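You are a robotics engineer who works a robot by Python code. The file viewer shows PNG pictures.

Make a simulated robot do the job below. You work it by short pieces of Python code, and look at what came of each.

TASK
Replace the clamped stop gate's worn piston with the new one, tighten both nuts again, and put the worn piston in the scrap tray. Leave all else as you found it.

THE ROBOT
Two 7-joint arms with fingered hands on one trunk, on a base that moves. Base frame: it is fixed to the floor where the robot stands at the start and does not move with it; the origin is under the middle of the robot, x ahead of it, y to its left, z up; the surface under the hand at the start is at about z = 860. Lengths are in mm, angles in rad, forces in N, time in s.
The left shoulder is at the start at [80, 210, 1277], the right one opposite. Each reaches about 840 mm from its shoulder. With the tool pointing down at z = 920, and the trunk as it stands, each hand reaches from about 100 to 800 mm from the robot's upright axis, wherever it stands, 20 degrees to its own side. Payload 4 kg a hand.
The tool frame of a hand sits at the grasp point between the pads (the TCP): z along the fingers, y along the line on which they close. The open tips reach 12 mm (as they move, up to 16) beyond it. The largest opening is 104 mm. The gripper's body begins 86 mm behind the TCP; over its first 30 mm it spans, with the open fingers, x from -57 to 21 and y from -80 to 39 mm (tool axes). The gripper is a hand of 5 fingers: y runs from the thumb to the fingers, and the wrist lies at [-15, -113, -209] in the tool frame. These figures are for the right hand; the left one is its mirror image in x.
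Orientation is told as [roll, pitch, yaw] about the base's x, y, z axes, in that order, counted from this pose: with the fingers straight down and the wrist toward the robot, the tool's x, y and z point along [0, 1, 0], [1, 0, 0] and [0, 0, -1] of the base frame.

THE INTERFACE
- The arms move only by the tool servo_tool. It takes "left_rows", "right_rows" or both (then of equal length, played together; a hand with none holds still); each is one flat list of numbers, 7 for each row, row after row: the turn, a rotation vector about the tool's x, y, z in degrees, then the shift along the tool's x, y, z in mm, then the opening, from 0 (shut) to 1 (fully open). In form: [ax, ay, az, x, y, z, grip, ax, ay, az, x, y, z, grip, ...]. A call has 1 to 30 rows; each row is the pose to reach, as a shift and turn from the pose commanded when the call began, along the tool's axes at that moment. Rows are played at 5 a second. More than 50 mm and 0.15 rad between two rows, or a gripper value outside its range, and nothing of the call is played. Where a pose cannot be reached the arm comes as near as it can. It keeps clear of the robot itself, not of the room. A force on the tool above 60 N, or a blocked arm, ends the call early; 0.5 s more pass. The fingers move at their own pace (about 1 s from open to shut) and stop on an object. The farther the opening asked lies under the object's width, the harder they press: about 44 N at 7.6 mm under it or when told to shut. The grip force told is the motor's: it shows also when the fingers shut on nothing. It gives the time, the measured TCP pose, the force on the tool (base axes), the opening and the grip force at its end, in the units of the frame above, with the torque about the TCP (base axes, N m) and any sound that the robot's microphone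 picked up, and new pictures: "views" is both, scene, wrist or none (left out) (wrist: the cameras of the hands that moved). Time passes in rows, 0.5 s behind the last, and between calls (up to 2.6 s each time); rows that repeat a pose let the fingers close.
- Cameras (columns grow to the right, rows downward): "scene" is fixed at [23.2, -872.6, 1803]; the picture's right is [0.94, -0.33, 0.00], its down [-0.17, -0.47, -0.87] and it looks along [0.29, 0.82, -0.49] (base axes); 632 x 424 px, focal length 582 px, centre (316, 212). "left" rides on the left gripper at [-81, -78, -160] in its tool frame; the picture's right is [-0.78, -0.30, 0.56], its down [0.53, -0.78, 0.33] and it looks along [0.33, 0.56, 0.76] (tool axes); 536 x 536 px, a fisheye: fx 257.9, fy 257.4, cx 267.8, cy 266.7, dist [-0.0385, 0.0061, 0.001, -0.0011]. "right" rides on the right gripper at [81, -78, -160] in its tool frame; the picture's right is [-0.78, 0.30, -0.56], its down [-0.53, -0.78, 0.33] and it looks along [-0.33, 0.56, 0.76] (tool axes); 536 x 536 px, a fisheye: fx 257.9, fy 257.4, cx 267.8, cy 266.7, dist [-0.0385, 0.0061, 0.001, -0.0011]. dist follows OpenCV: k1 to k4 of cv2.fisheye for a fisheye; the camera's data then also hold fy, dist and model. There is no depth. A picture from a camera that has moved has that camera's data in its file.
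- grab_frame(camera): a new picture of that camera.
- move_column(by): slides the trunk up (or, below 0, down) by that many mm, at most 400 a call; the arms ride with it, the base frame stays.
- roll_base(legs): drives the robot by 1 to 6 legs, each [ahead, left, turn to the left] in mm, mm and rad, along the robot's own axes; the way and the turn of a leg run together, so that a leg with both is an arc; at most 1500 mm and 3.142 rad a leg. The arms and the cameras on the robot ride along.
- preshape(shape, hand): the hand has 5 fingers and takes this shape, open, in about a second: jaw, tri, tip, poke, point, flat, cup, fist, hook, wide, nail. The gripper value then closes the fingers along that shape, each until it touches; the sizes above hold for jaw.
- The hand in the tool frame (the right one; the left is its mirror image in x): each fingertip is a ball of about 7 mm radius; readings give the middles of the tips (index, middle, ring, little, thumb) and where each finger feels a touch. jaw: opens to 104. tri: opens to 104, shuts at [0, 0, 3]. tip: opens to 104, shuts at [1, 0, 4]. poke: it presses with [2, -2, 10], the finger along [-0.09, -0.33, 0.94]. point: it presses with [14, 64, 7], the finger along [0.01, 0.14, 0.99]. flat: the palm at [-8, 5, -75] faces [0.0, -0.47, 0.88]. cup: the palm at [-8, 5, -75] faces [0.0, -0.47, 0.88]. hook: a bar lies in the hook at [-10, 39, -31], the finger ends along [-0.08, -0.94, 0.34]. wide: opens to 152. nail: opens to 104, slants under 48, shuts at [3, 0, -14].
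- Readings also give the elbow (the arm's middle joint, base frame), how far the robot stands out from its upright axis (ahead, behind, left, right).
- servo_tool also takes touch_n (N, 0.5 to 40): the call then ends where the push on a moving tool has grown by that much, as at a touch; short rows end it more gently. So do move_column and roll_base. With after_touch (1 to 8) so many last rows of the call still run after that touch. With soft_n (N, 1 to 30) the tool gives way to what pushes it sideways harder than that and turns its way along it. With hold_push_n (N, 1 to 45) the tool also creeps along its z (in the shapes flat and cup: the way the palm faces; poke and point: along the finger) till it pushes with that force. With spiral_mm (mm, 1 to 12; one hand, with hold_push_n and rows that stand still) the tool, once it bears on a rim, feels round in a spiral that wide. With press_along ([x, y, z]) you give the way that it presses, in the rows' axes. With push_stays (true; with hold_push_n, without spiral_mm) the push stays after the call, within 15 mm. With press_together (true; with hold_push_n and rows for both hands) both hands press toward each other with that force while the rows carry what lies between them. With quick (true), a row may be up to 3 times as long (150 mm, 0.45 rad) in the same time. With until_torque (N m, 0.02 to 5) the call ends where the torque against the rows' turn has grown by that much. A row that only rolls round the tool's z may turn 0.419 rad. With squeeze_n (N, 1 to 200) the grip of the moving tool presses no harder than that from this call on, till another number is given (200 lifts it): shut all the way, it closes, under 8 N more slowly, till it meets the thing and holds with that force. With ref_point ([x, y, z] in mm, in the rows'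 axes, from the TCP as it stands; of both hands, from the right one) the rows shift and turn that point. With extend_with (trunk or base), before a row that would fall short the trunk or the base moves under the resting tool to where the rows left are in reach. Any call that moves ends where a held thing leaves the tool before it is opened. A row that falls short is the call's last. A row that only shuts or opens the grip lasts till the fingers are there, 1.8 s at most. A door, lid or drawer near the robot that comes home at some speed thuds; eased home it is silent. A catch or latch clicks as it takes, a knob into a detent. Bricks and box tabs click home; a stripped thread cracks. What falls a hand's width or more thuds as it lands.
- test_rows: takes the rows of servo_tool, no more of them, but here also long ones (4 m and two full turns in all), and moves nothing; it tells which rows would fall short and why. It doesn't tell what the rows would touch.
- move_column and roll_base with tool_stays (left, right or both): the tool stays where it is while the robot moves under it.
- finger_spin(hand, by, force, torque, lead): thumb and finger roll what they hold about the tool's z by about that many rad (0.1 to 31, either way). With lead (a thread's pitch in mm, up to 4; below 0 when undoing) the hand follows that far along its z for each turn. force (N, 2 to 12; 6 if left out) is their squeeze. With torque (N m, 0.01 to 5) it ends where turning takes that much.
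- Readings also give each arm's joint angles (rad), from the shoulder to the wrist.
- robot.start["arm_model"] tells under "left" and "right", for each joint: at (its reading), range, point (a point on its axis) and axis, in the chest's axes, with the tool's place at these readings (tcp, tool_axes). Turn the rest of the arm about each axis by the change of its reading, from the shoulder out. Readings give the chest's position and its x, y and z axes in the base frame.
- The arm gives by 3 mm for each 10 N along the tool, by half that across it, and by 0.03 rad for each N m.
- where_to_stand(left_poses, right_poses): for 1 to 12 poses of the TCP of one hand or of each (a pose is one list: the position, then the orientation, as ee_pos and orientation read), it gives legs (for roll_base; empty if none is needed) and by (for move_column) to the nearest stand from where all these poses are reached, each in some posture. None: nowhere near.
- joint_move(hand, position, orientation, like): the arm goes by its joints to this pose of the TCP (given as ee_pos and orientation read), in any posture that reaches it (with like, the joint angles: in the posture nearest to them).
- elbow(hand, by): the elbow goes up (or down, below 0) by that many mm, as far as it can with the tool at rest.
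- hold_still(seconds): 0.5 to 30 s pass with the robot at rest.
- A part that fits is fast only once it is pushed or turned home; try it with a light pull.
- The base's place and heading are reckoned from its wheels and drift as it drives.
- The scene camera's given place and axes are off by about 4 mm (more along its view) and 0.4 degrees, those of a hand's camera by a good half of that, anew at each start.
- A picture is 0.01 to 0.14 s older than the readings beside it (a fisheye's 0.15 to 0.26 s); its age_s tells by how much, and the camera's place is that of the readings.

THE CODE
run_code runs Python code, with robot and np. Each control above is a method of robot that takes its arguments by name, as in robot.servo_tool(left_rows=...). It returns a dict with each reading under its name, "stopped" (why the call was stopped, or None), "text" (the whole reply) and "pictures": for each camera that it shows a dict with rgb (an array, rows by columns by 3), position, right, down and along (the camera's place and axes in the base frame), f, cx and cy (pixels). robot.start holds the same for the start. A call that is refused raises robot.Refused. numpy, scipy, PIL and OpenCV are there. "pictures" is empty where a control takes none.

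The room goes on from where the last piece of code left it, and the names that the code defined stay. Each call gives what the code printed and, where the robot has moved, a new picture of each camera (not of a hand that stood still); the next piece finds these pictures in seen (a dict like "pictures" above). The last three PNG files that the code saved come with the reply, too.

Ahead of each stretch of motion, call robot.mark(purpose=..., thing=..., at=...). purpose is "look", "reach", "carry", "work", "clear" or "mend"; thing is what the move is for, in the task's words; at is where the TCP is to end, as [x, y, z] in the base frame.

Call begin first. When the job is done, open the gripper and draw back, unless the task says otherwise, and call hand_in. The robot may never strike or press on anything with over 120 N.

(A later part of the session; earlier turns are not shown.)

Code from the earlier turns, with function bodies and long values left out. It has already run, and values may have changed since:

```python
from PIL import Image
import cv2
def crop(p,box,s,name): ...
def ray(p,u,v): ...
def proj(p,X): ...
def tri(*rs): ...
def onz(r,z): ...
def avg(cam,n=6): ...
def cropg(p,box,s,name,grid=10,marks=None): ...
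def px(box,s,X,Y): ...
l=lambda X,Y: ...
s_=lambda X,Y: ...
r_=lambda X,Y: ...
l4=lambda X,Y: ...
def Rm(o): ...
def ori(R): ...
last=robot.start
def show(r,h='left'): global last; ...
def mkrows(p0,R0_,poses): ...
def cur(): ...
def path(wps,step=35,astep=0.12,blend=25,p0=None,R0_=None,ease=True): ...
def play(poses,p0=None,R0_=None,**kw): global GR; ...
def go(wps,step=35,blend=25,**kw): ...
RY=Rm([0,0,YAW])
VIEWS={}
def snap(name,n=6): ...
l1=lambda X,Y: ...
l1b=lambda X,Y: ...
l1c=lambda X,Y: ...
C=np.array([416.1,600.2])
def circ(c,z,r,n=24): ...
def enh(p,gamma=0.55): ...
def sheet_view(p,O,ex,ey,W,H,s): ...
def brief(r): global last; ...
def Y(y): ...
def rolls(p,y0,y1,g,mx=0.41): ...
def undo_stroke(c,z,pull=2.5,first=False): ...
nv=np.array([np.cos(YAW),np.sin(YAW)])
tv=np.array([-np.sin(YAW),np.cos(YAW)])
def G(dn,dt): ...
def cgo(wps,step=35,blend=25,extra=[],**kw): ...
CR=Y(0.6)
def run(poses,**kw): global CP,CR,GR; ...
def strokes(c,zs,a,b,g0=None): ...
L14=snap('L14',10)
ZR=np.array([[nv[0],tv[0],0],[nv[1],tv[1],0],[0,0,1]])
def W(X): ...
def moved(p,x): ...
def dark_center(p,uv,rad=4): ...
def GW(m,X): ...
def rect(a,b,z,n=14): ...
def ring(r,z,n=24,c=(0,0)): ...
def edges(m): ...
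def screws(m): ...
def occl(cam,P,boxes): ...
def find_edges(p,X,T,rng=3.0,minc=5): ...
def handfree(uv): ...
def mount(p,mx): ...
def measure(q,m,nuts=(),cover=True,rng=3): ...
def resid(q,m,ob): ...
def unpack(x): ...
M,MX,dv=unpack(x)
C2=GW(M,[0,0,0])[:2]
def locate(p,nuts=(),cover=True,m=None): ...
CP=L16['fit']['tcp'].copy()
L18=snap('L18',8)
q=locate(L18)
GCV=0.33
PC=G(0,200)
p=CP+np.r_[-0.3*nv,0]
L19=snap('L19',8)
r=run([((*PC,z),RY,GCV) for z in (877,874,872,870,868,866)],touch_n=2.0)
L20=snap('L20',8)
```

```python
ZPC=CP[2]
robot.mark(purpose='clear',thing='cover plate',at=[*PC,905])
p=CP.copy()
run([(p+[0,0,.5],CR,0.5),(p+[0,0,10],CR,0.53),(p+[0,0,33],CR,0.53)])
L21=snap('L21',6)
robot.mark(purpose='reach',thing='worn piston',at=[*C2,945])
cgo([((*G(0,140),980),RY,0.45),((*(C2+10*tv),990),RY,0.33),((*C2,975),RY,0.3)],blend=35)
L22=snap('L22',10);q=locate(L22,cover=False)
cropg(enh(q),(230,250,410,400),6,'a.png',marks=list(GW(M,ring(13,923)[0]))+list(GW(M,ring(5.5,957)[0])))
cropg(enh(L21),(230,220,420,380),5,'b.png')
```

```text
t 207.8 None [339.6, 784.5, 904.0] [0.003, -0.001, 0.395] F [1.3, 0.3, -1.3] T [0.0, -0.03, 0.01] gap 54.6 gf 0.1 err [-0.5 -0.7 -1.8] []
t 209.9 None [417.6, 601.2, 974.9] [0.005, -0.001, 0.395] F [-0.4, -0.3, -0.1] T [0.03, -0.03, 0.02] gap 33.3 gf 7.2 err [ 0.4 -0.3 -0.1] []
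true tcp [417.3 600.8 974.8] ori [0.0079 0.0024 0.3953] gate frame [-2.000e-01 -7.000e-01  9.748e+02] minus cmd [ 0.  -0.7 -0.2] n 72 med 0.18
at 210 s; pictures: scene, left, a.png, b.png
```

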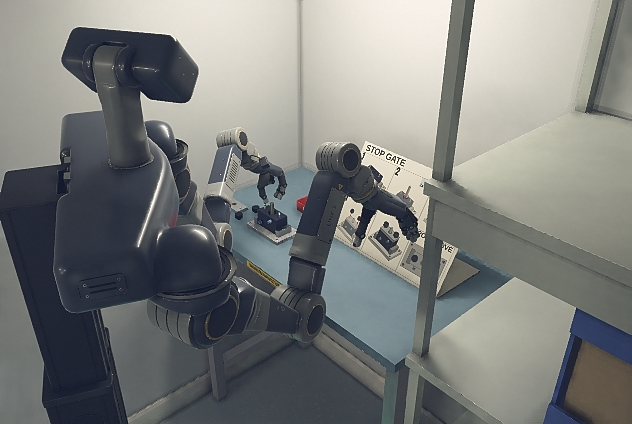

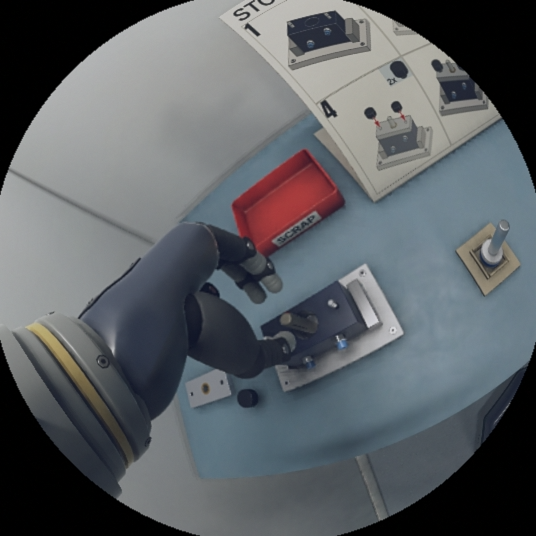

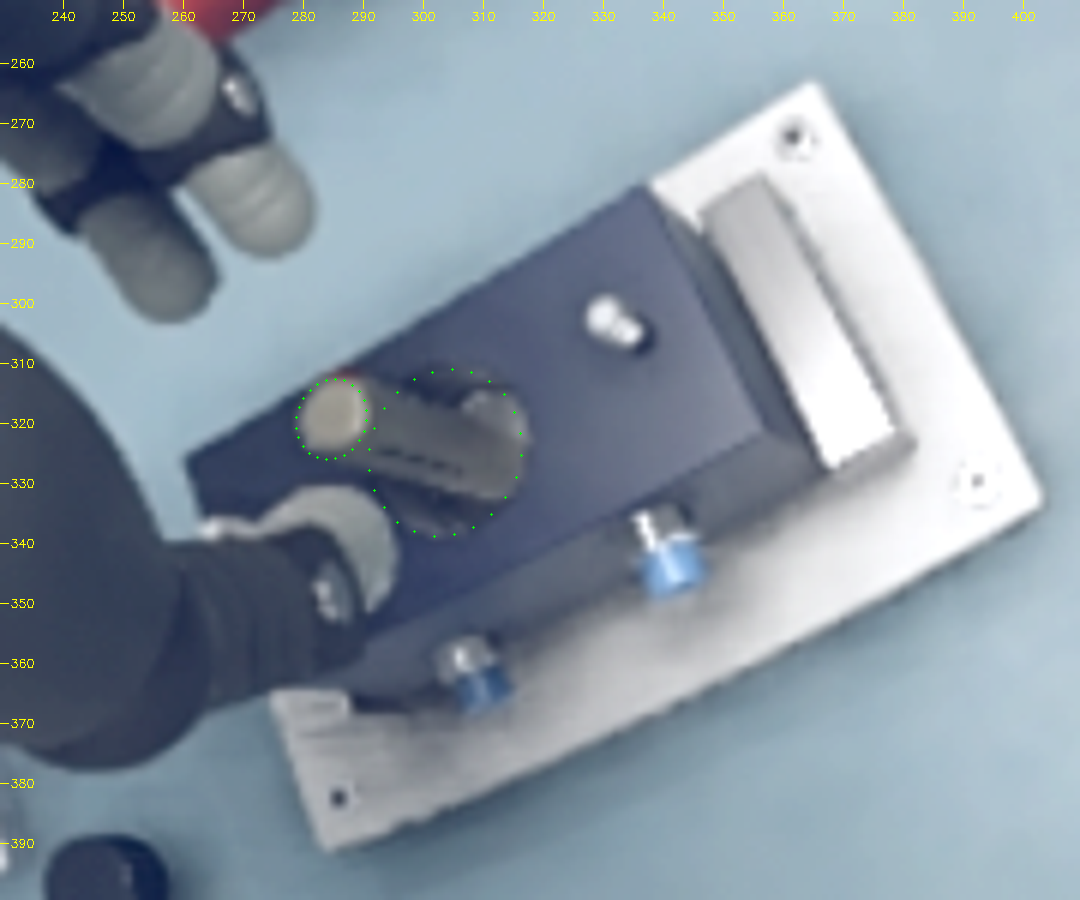

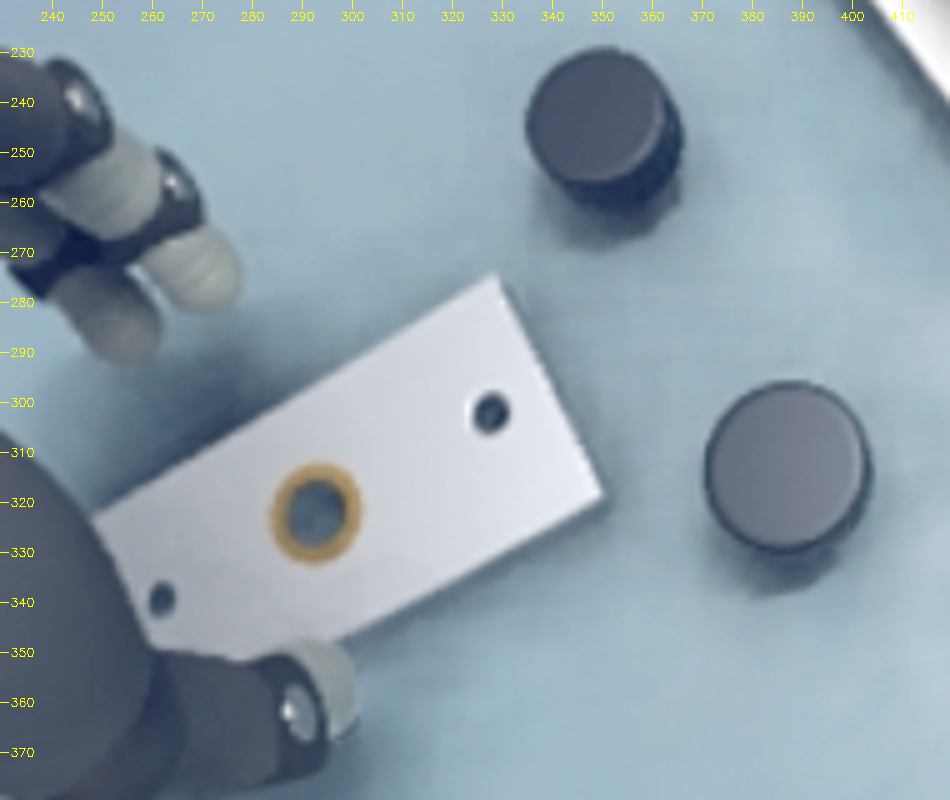

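```python
print(last['left_fingertips'])
CP=q['tcp'].copy()
cgo([((*C2,946),RY,0.24)],step=20)
print(last['left_fingertips'])
r=run([(CP,RY,0.0),(CP,RY,0.0),(CP,RY,0.0)],squeeze_n=14)
print(last['left_fingertips'])
L23=snap('L23',10);q=locate(L23,cover=False)
cropg(enh(q),(220,250,400,400),6,'a.png',marks=list(GW(M,ring(13,923)[0]))+list(GW(M,ring(5.5,957)[0])))
```

```text
[[-9.8, 23.4, 3.4], [9.4, 21.8, 3.3], [24.9, -6.8, -56.3], [37.3, -7.7, -63.3], [0.3, -21.1, 2.0]]
t 211.0 None [417.6, 602.1, 944.3] [0.003, 0.001, 0.395] F [-0.2, -0.7, -0.2] T [0.0, 0.0, -0.01] gap 25.6 gf 0.1 err [ 0.4  0.6 -1.7] []
[[-9.1, 18.1, 3.8], [8.5, 18.0, 3.3], [24.9, -6.8, -56.3], [36.4, -8.2, -63.2], [0.0, -15.5, 1.8]]
t 212.7 None [417.1, 601.6, 944.7] [0.003, -0.001, 0.395] F [-0.11, -0.21, 0.2] T [-0.02, 0.02, 0.06] gap 0.7 gf 11.0 err [-0.1  0.1 -1.3] ['left_touch: [[-5.7, 4.0, 3.9], [5.0, 5.2, 3.7], -, -, [0.2, -3.8, 2.4]]']
[[-10.1, 6.2, 4.1], [8.6, 6.9, 3.4], [24.4, -6.7, -59.1], [36.2, -7.8, -65.0], [0.0, -10.0, 3.0]]
true tcp [417.2 601.1 944.2] ori [ 0.0068 -0.0018  0.3948] gate frame [-1.000e-01 -3.000e-01  9.442e+02] minus cmd [ 0.  -0.3 -1.8] n 63 med 0.19
at 213 s; pictures: scene, left, a.png
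```

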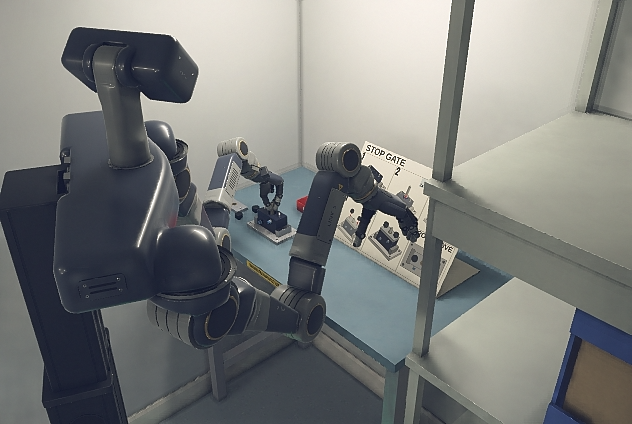

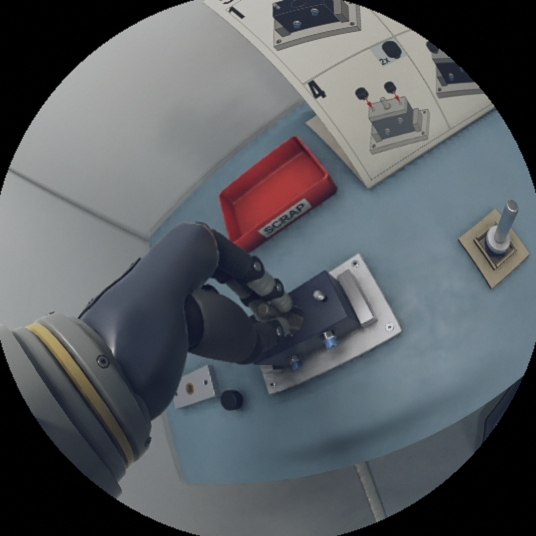

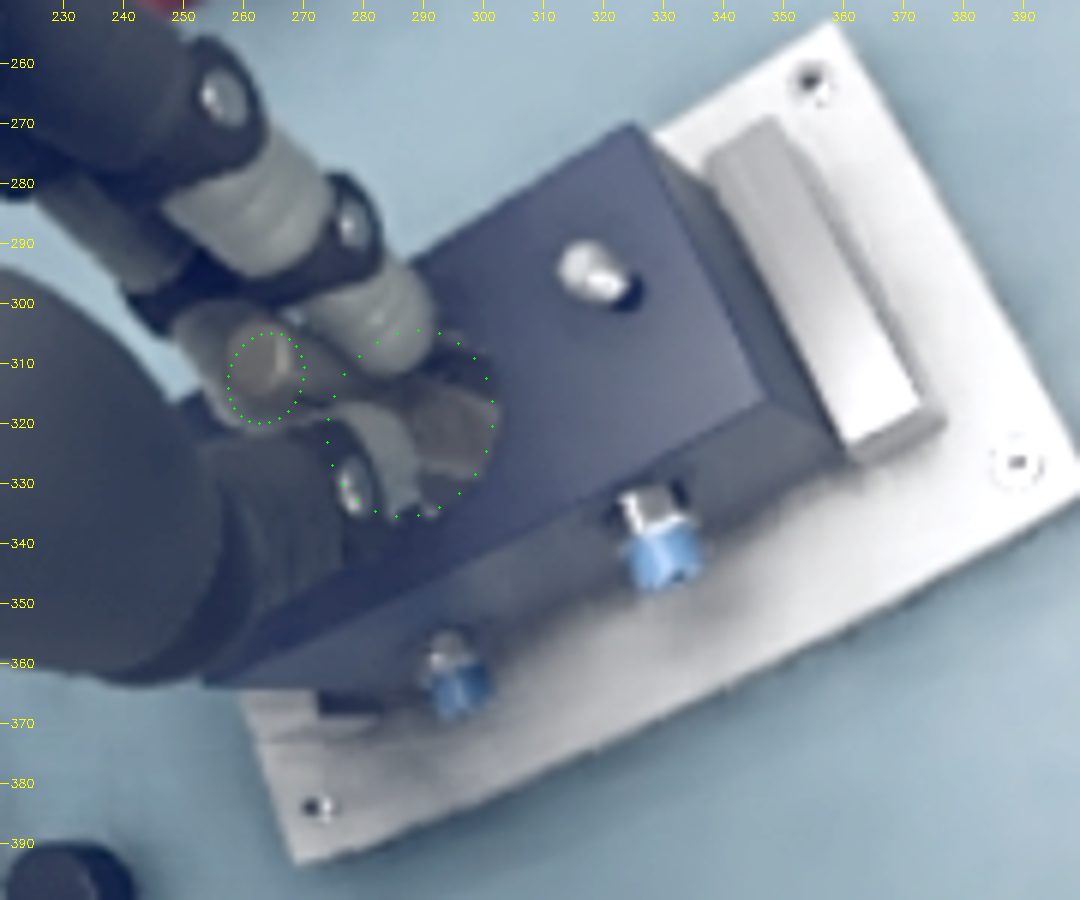

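```python
TC=np.array([597.,647.])
robot.mark(purpose='carry',thing='worn piston',at=[*TC,930])
CProd=CP.copy(); TRUErod=q['tcp'].copy()
p=CP+np.r_[-0.5*nv,0]
r=run([(p+[0,0,dz],RY,0) for dz in (3,8,13,18,23,28,33,38,43,48,53,58)],touch_n=10)
print(last['left_fingertips'])
L24=snap('L24',10);q=locate(L24,cover=False)
cropg(enh(q),(230,260,400,400),6,'a.png',marks=list(GW(M,ring(13,923)[0])))
```

```text
t 215.6 None [415.8, 601.9, 1004.2] [0.003, -0.001, 0.395] F [0.4, 0.1, -0.8] T [0.01, -0.02, 0.0] gap 0.2 gf 13.7 err [-1.   0.6  0.2] ['left_touch: [[-4.4, 4.0, 5.2], [6.1, 4.7, 5.4], -, -, [-0.5, -4.4, 3.7]]']
[[-9.0, 5.8, 5.0], [8.6, 6.9, 3.4], [26.3, -4.0, -66.3], [36.3, -5.2, -70.2], [-0.3, -9.0, 2.9]]
true tcp [ 416.7  602.5 1004.5] ori [ 0.0063 -0.0018  0.3951] gate frame [-1.0000e-01  1.1000e+00  1.0045e+03] minus cmd [-0.   1.2  0.5] n 73 med 0.15
at 216 s; pictures: scene, left, a.png
```

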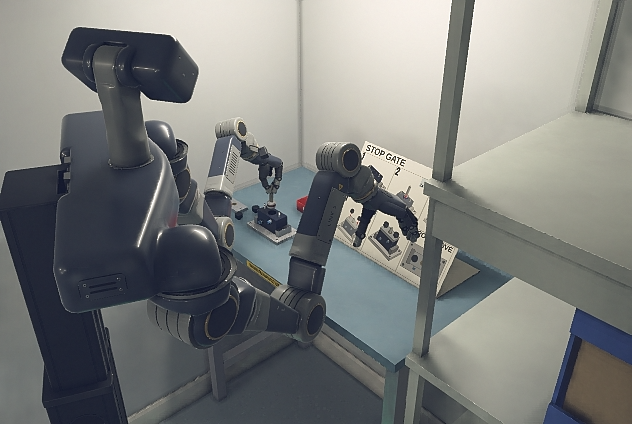

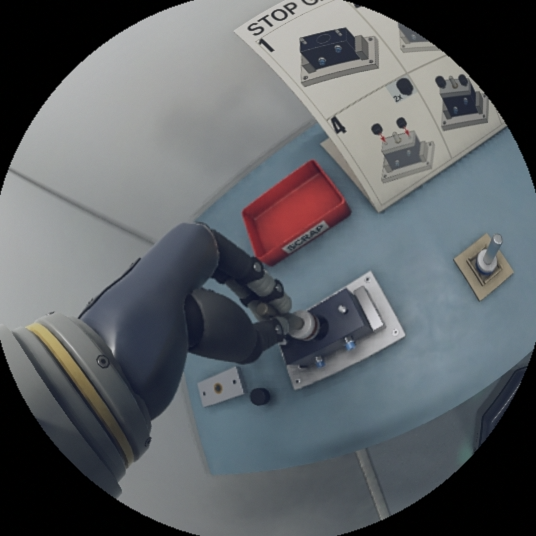

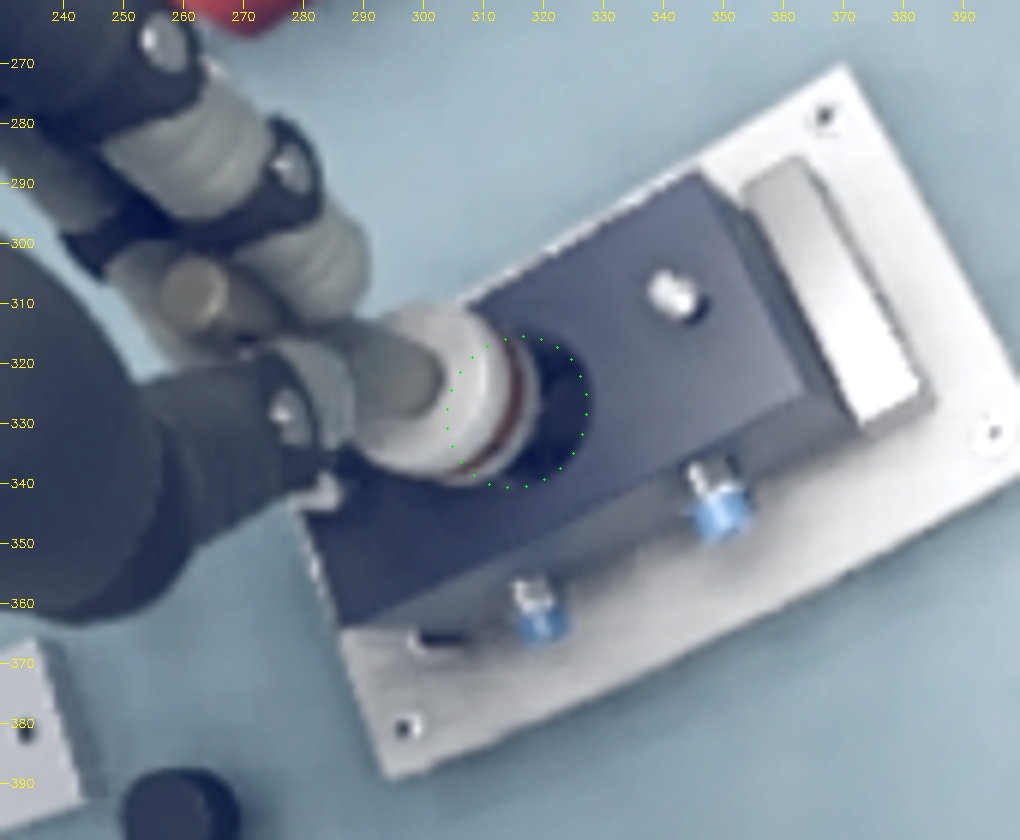

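```python
print([((onz(ray(q,*u),896)-[*C,0])@ZR).round() for u in [(242,208),(311,161),(347,201),(261,253)]])
TC=G(185,-18)
robot.mark(purpose='carry',thing='worn piston',at=[*TC,926])
cgo([((*G(60,-5),1012),RY,0),((*TC,995),RY,0),((*TC,936),RY,0)],blend=35)
L25=snap('L25',6)
r=run([((*TC,z),RY,0) for z in (932,928,925,922,919,916)],touch_n=1.5)
L26=snap('L26',6)
cropg(L26,(180,180,420,420),4,'a.png',grid=20)
```

```text
[array([247.,  44., 896.]), array([236., -94., 896.]), array([132., -98., 896.]), array([143.,  40., 896.])]
t 217.9 None [594.0, 654.3, 935.2] [0.003, -0.001, 0.395] F [0.6, -0.8, -1.1] T [0.01, 0.0, -0.02] gap 0.0 gf 14.2 err [-0.1  0.4 -0.8] ['left_touch: [[-6.5, 4.9, 0.6], [5.4, 8.6, -0.5], -, -, [-0.8, 1.6, 0.8]]']
t 219.5 stopped in row 6 (left hand): the force on the tool changed by as much as was asked; the commanded pose now lies on the row's line, as far along as the tool got [594.0, 655.8, 922.9] [0.003, 0.001, 0.395] F [-0.9, 0.0, -0.6] T [-0.02, 0.01, -0.02] gap 0.0 gf 14.4 err [-0.1  1.9  0. ] ['left_touch: [[-5.5, 5.7, 2.0], [4.9, 8.8, -1.0], -, -, [-1.6, 1.9, 0.3]]', "stopped in row 6 (left hand): the force on the tool changed by as much as was asked; the commanded pose now lies on the row's line, as far along as the tool got"]
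at 220 s; pictures: scene, left, a.png
```

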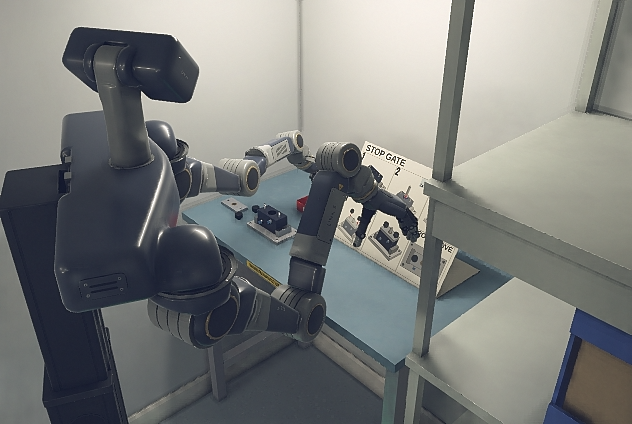

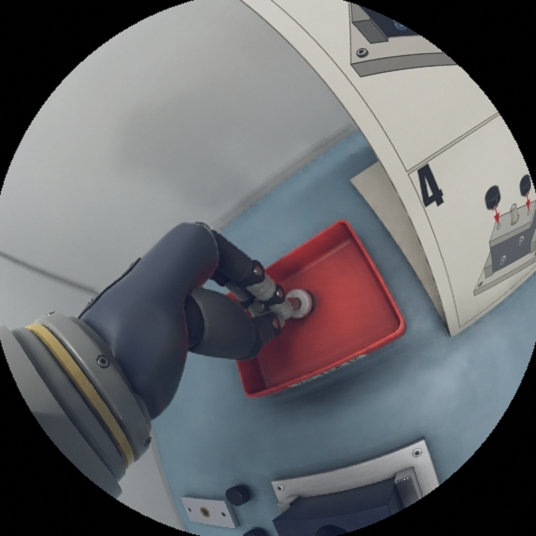

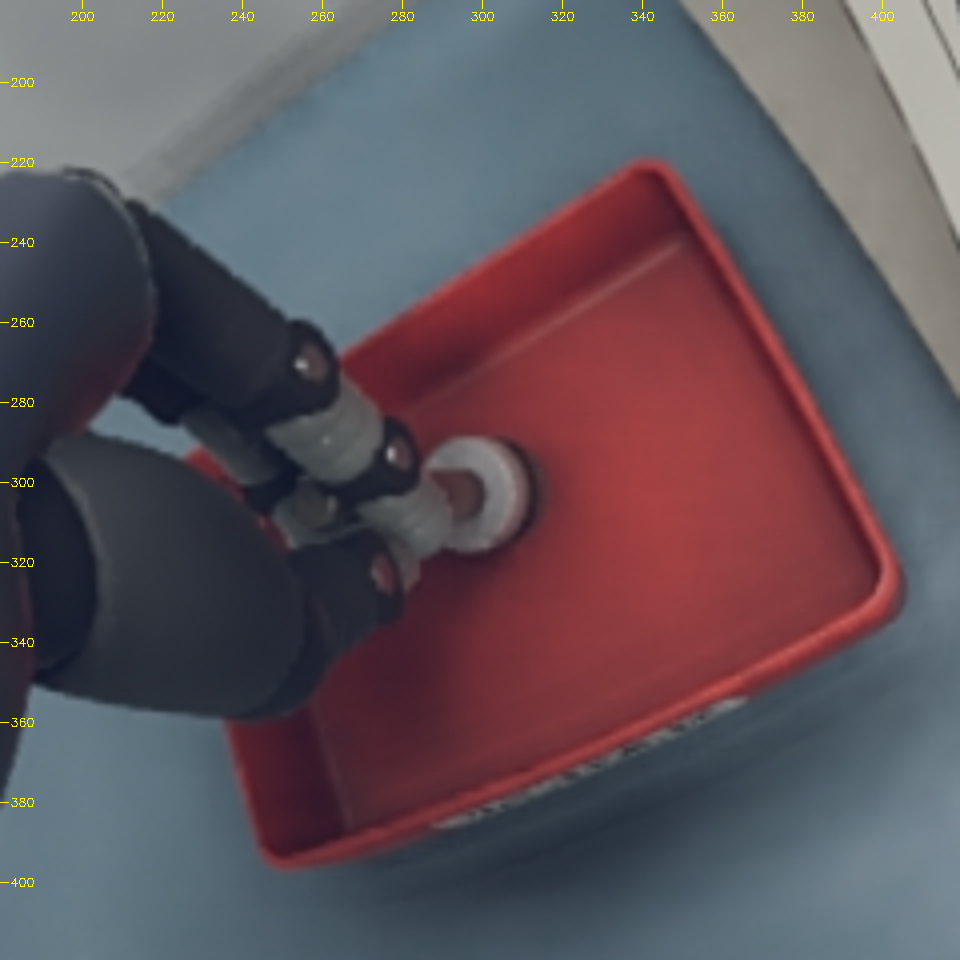

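```python
robot.mark(purpose='clear',thing='worn piston',at=[*TC,965])
p=CP.copy()
r=run([(p,RY,0.12),(p,RY,0.24),(p,RY,0.32),(p,RY,0.32)])
print(last['left_fingertips'])
L27=snap('L27',6)
cropg(enh(L27),(220,240,360,380),7,'a.png')
```

```text
t 222.4 None [594.1, 655.1, 924.0] [0.003, -0.002, 0.395] F [-0.12, -0.16, 0.77] T [0.02, -0.08, -0.01] gap 32.9 gf 0.1 err [0.  1.2 1.1] ['left_touch: [[-4.9, 28.4, 3.5], [4.6, 27.3, 1.6], -, -, -]']
[[-9.2, 24.3, 5.3], [8.9, 21.6, 4.3], [25.3, -7.0, -55.2], [35.9, -9.2, -62.3], [0.1, -24.4, 3.0]]
at 222 s; pictures: scene, left, a.png
```

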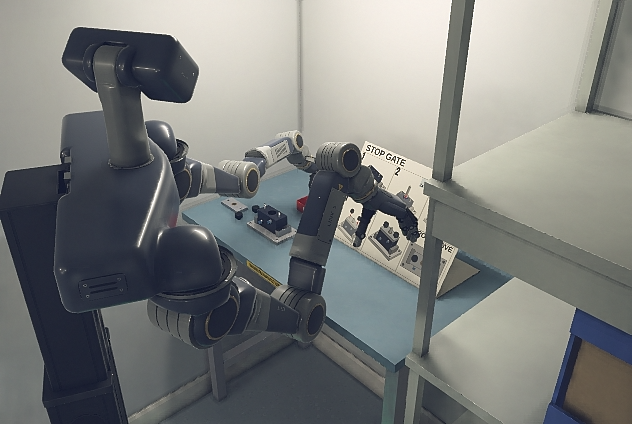

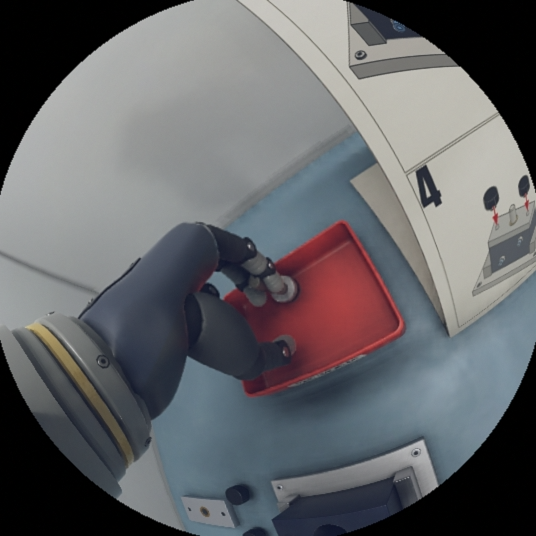

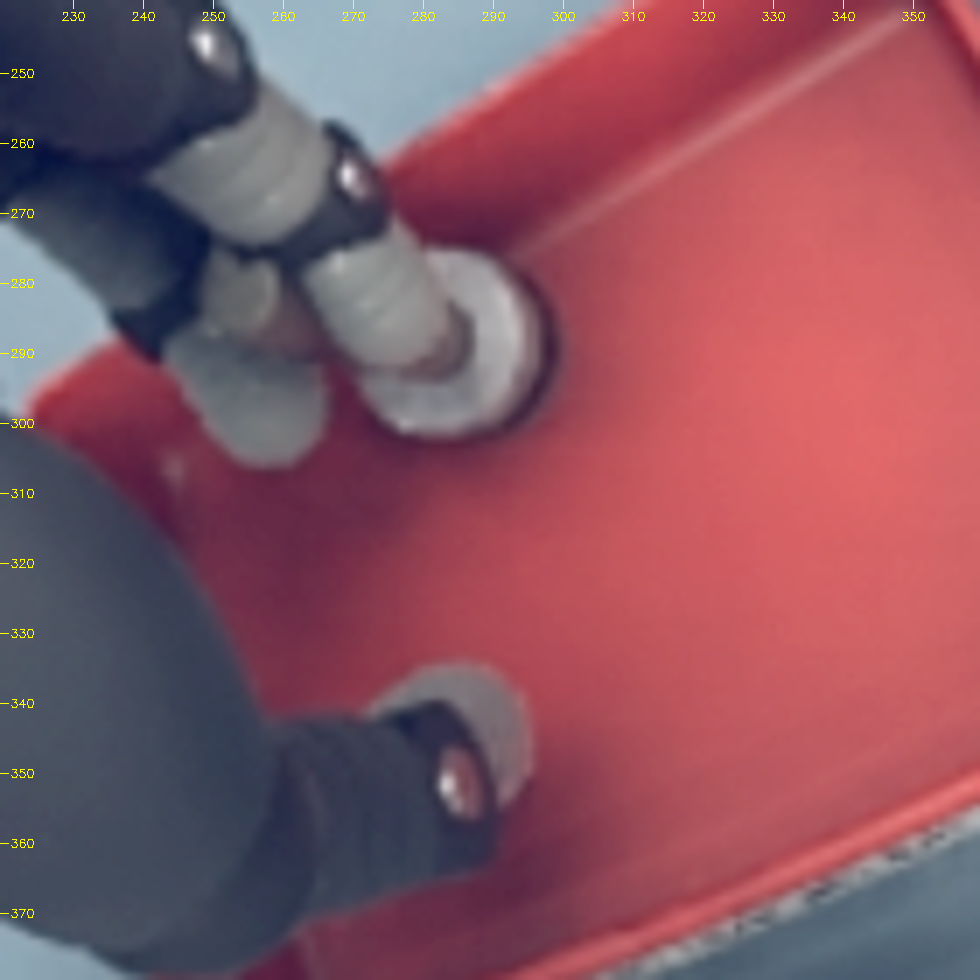

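```python
qq=mount(L27,MX)
gf=lambda X:((np.asarray(X)-[*C,0])@ZR).round(1)
print('head',gf(onz(ray(qq,283,288.5),877)),'rod top',gf(onz(ray(qq,254,281),936)),'tcp',gf(CP))
print('tray rim',[gf(onz(ray(qq,*u),896)) for u in [(343,220),(405,328),(247,396),(224,297)]],'floor',[gf(onz(ray(qq,*u),863)) for u in [(350,240),(293,275),(266,385)]])
qq=mount(L26,MX)
print('before: head',gf(onz(ray(qq,296,303),877)),'rod top',gf(onz(ray(qq,258,306),936)))
```

```text
head [225.7 -13.  877. ] rod top [211.3 -17.2 936. ] tcp [185.  -18.  922.9]
tray rim [array([239.7, -96.9, 896. ]), array([133.9, -95.5, 896. ]), array([139.1,  49.4, 896. ]), array([243.5,  44.2, 896. ])] floor [array([238.3, -91.7, 863. ]), array([240.8, -23.2, 863. ]), array([148.3,  47.9, 863. ])]
before: head [206.1 -18.9 877. ] rod top [192.1 -13.4 936. ]
at 222 s; pictures: none, as the robot has not moved
```

```python
robot.mark(purpose='mend',thing='worn piston',at=[*G(135,-33),922])
r=run([((*G(182,-19),928),RY,.32),((*G(168,-23),929),RY,.32),((*G(150,-28),929),RY,.32),((*G(138,-32),928),RY,.32),((*G(135,-33),925),RY,.32),((*G(135,-33),922.5),RY,.32)])
L28=snap('L28',6);qq=mount(L28,MX)
cropg(enh(L28),(200,200,400,400),5,'a.png',grid=20)
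```

```text
t 224.1 None [553.1, 622.2, 922.9] [0.003, -0.001, 0.395] F [-0.6, -1.0, 1.5] T [0.03, 0.02, 0.03] gap 34.5 gf 0.0 err [-0.4  1.2  0.4] ['left_touch: [[-6.9, 30.1, 2.1], [5.1, 29.3, 3.7], -, -, -]']
at 224 s; pictures: scene, left, a.png
```

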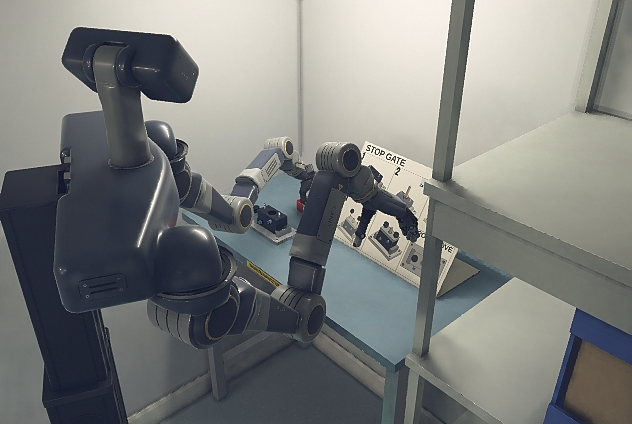

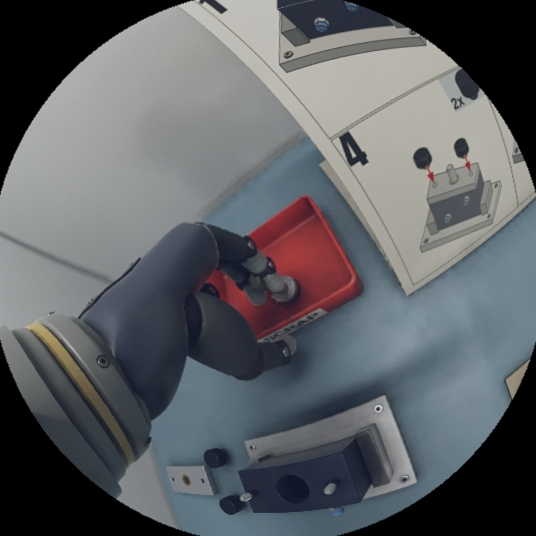

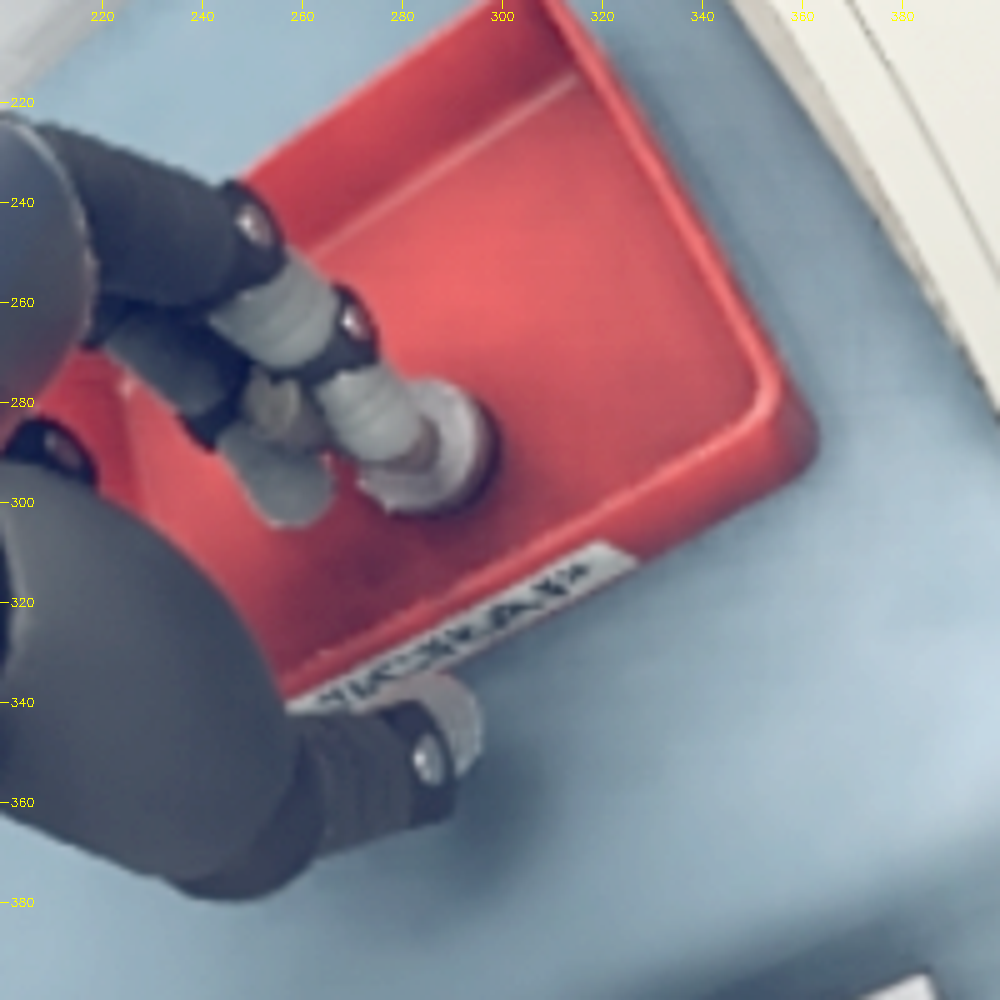

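```python
r=show(robot.preshape(shape='tip',hand='left'));GR=1.0;print(r['left_fingertips'])
L29=snap('L29',6)
cropg(enh(L29),(180,180,400,400),5,'a.png',grid=20)
```

```text
t 225.0 stop None | pos [551.1, 621.4, 920.6] ori [0.003, -0.001, 0.395] F [0.2, -0.2, 0.4] T [0.0, -0.04, -0.02] gap 98.5 gf 0.1
[[-1.4, 58.5, 2.7], [8.6, -3.7, -42.9], [25.3, -7.0, -55.2], [35.9, -9.2, -62.3], [-0.3, -59.5, 2.1]]
at 225 s; pictures: scene, left, a.png
```

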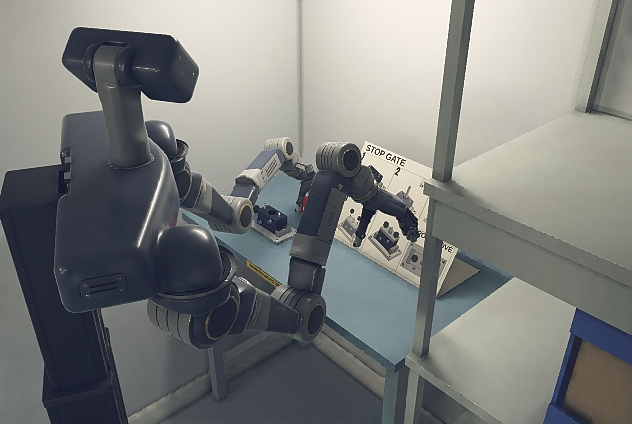

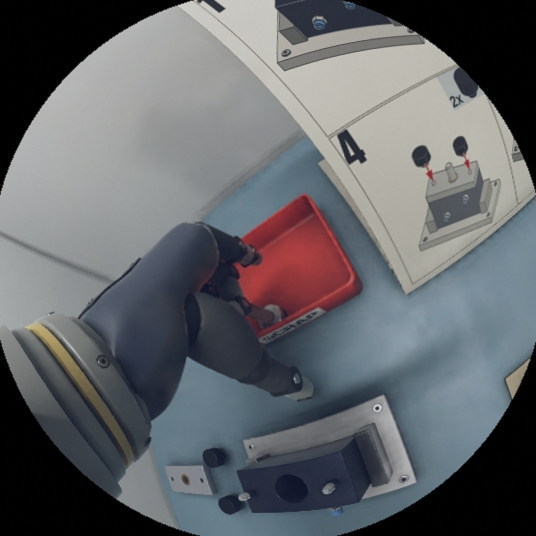

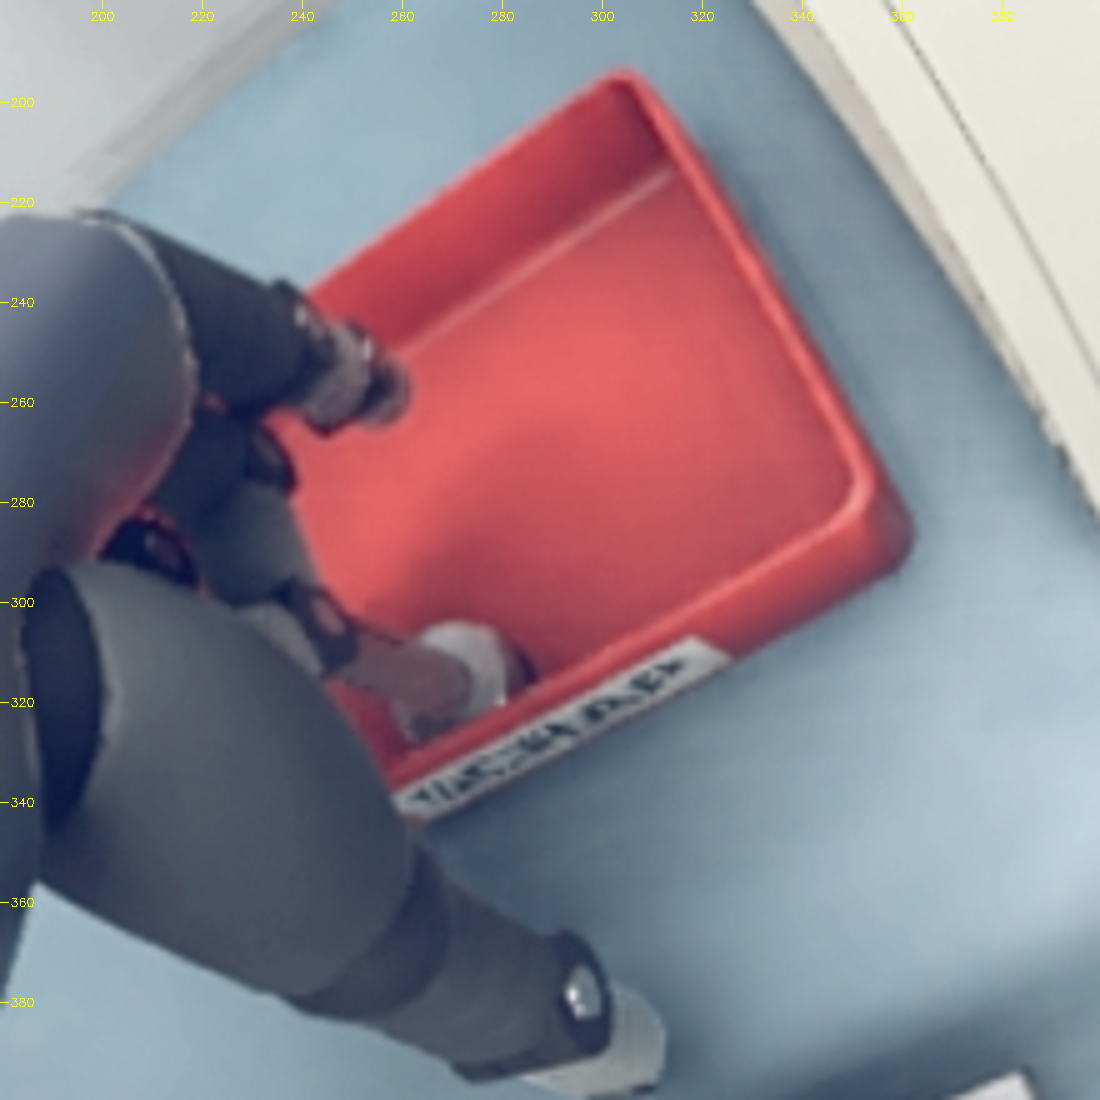

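```python
def tile(views,X,half=28,s=8,marks=None,name='a.png',cols=3):
    ims=[]
    for k in views:
        p=VIEWS[k].get('fit') or mount(VIEWS[k],MX); u,v=np.round(proj(p,X)).astype(int)
        cropg(p,(u-half,v-half,u+half,v+half),s,'t.png',marks=marks); im=np.array(Image.open('t.png')); cv2.putText(im,k,(5,im.shape[0]-8),0,.6,(255,255,255),2); ims.append(im)
    while len(ims)%cols: ims.append(ims[0]*0)
    Image.fromarray(np.vstack([np.hstack(ims[i:i+cols]) for i in range(0,len(ims),cols)])).save(name)
    import os; os.remove('t.png')
NP=np.array([465.0,404.0])
tile(['L1','L10','L11','L17','L22','L24'],[*NP,905],half=34,s=7,marks=circ(NP,937,5.5,12)+circ(NP,877,12.5,16))
```

```text
at 225 s; pictures: a.png
```

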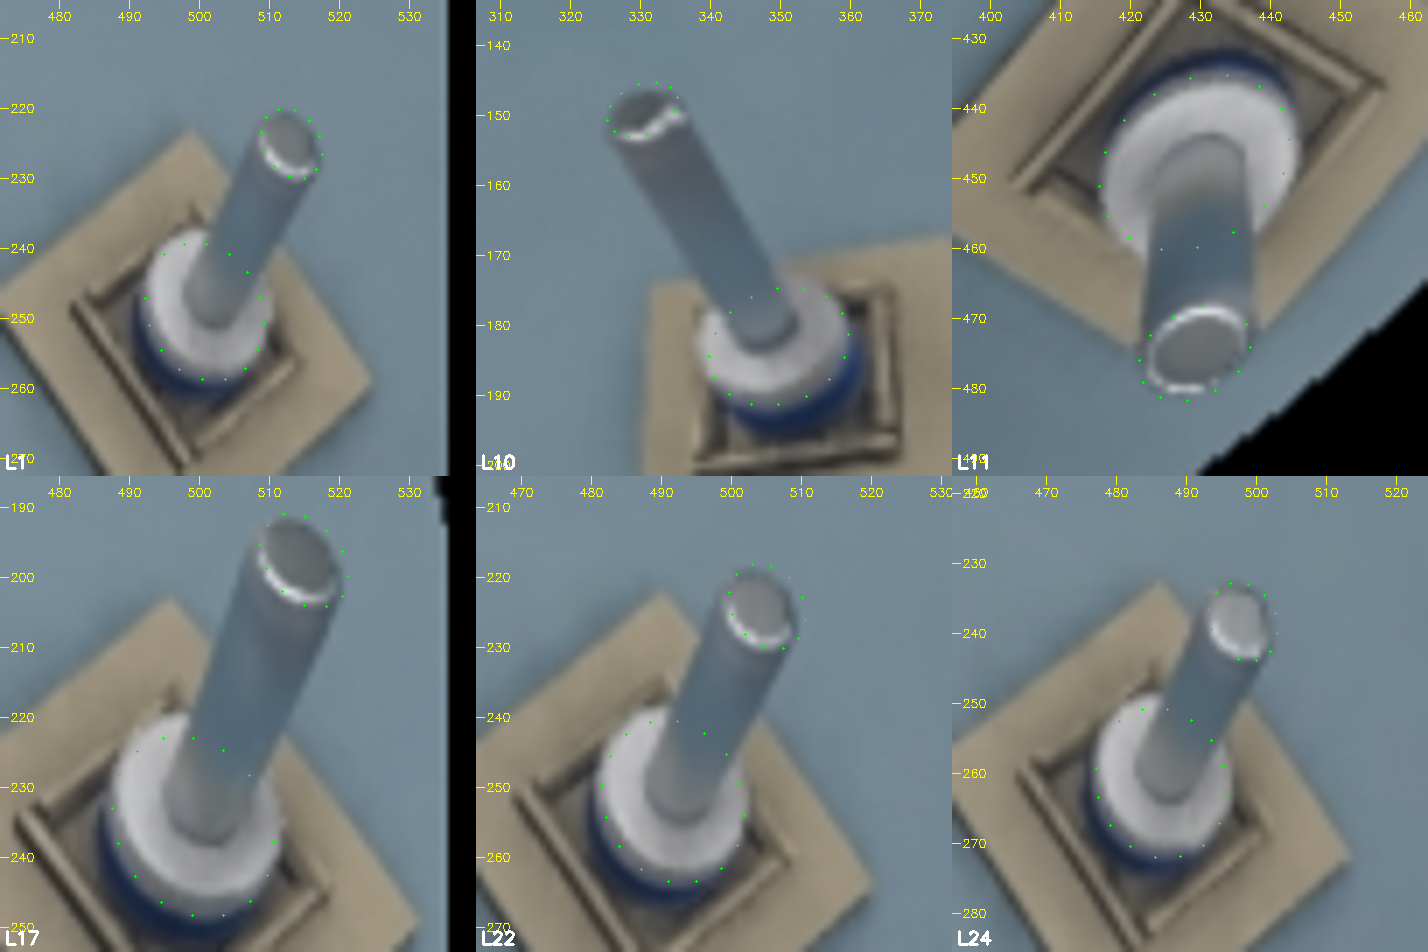

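```python
CP=np.array([*G(134,-33),921.5])
robot.mark(purpose='reach',thing='new piston',at=[*NP,928])
cgo([((*G(134,-33),975),RY,1.0),((*G(60,-110),990),RY,0.55),((*NP,980),RY,0.28),((*NP,955),RY,0.26)],blend=30)
L30=snap('L30',8);qq=mount(L30,MX);ft=np.array(last['left_fingertips']);print(ft)
cropg(enh(qq),(230,260,350,380),8,'a.png',marks=circ(NP,936.5,5.5,12)+circ(NP,881,12.5,16)+list(qq['tcp']+ft@qq['R'].T))
```

```text
t 228.3 None [465.9, 404.8, 955.3] [0.003, -0.001, 0.395] F [0.2, 0.0, -0.1] T [-0.01, -0.02, -0.02] gap 27.2 gf 0.1 err [0.9 0.8 0.3] []
[[  0.   20.3   4.3]
 [  9.3  -3.7 -46.9]
 [ 25.3  -7.  -55.2]
 [ 35.1  -8.1 -62. ]
 [  0.2 -22.7   2.4]]
at 228 s; pictures: scene, left, a.png
```

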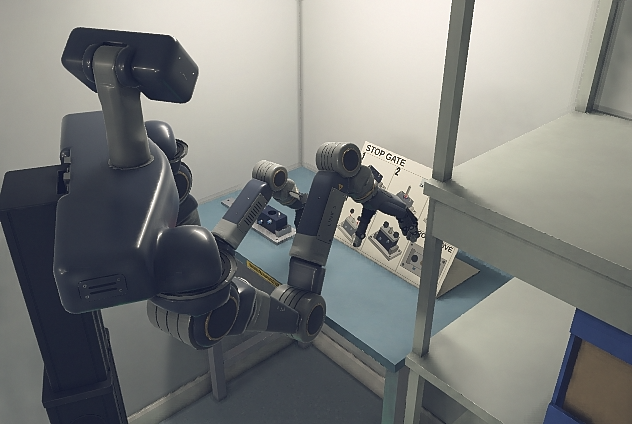

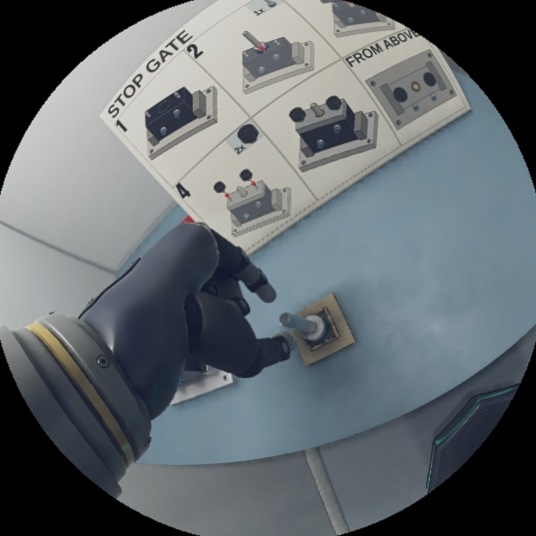

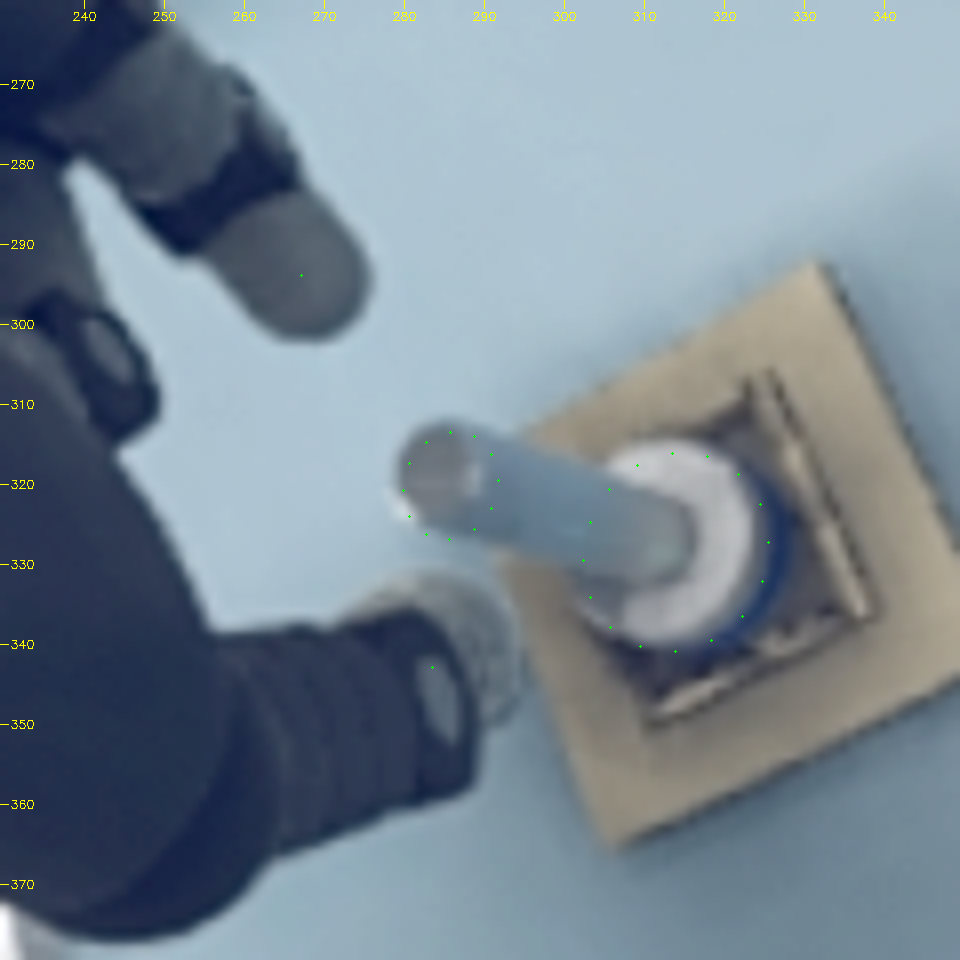

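```python
tf=lambda q,X:(q['R'].T@(np.asarray(X)-q['tcp'])).round(2)
X=onz(ray(qq,284.2,318.6),936.5);X2=onz(ray(qq,312.3,327),881.5);print(X,tf(qq,X),X2,tf(qq,X2))
d=X[:2]-qq['tcp'][:2];print(d)
t=np.r_[CP[:2]+d,928]
cgo([(t,RY,0.22)],step=18)
L31=snap('L31',8);qq=mount(L31,MX);ft=np.array(last['left_fingertips']);print(ft)
ax=lambda q,z,r,n=12:[q['tcp']+q['R']@np.array([r*np.cos(a),r*np.sin(a),z]) for a in np.linspace(0,2*np.pi,n,endpoint=False)]
cropg(enh(qq),(230,260,350,380),8,'a.png',marks=ax(qq,-8.5,5.5)+ax(qq,47,12.5,16)+list(qq['tcp']+ft@qq['R'].T))
```

```text
[466.4 405.4 936.5] [ 0.3   0.67 18.8 ] [466.5 405.3 881.5] [1.00e-02 6.70e-01 7.38e+01]
[0.5 0.6]
t 229.4 None [466.1, 405.8, 927.4] [0.003, -0.001, 0.395] F [0.3, 0.8, 0.3] T [-0.03, 0.0, -0.03] gap 23.1 gf 0.0 err [ 0.6  1.2 -0.6] []
[[  0.   19.8   4.3]
 [  9.3  -3.7 -46.9]
 [ 25.3  -7.  -55.2]
 [ 37.3  -7.2 -60.5]
 [  0.  -18.9   2.7]]
at 229 s; pictures: scene, left, a.png
```

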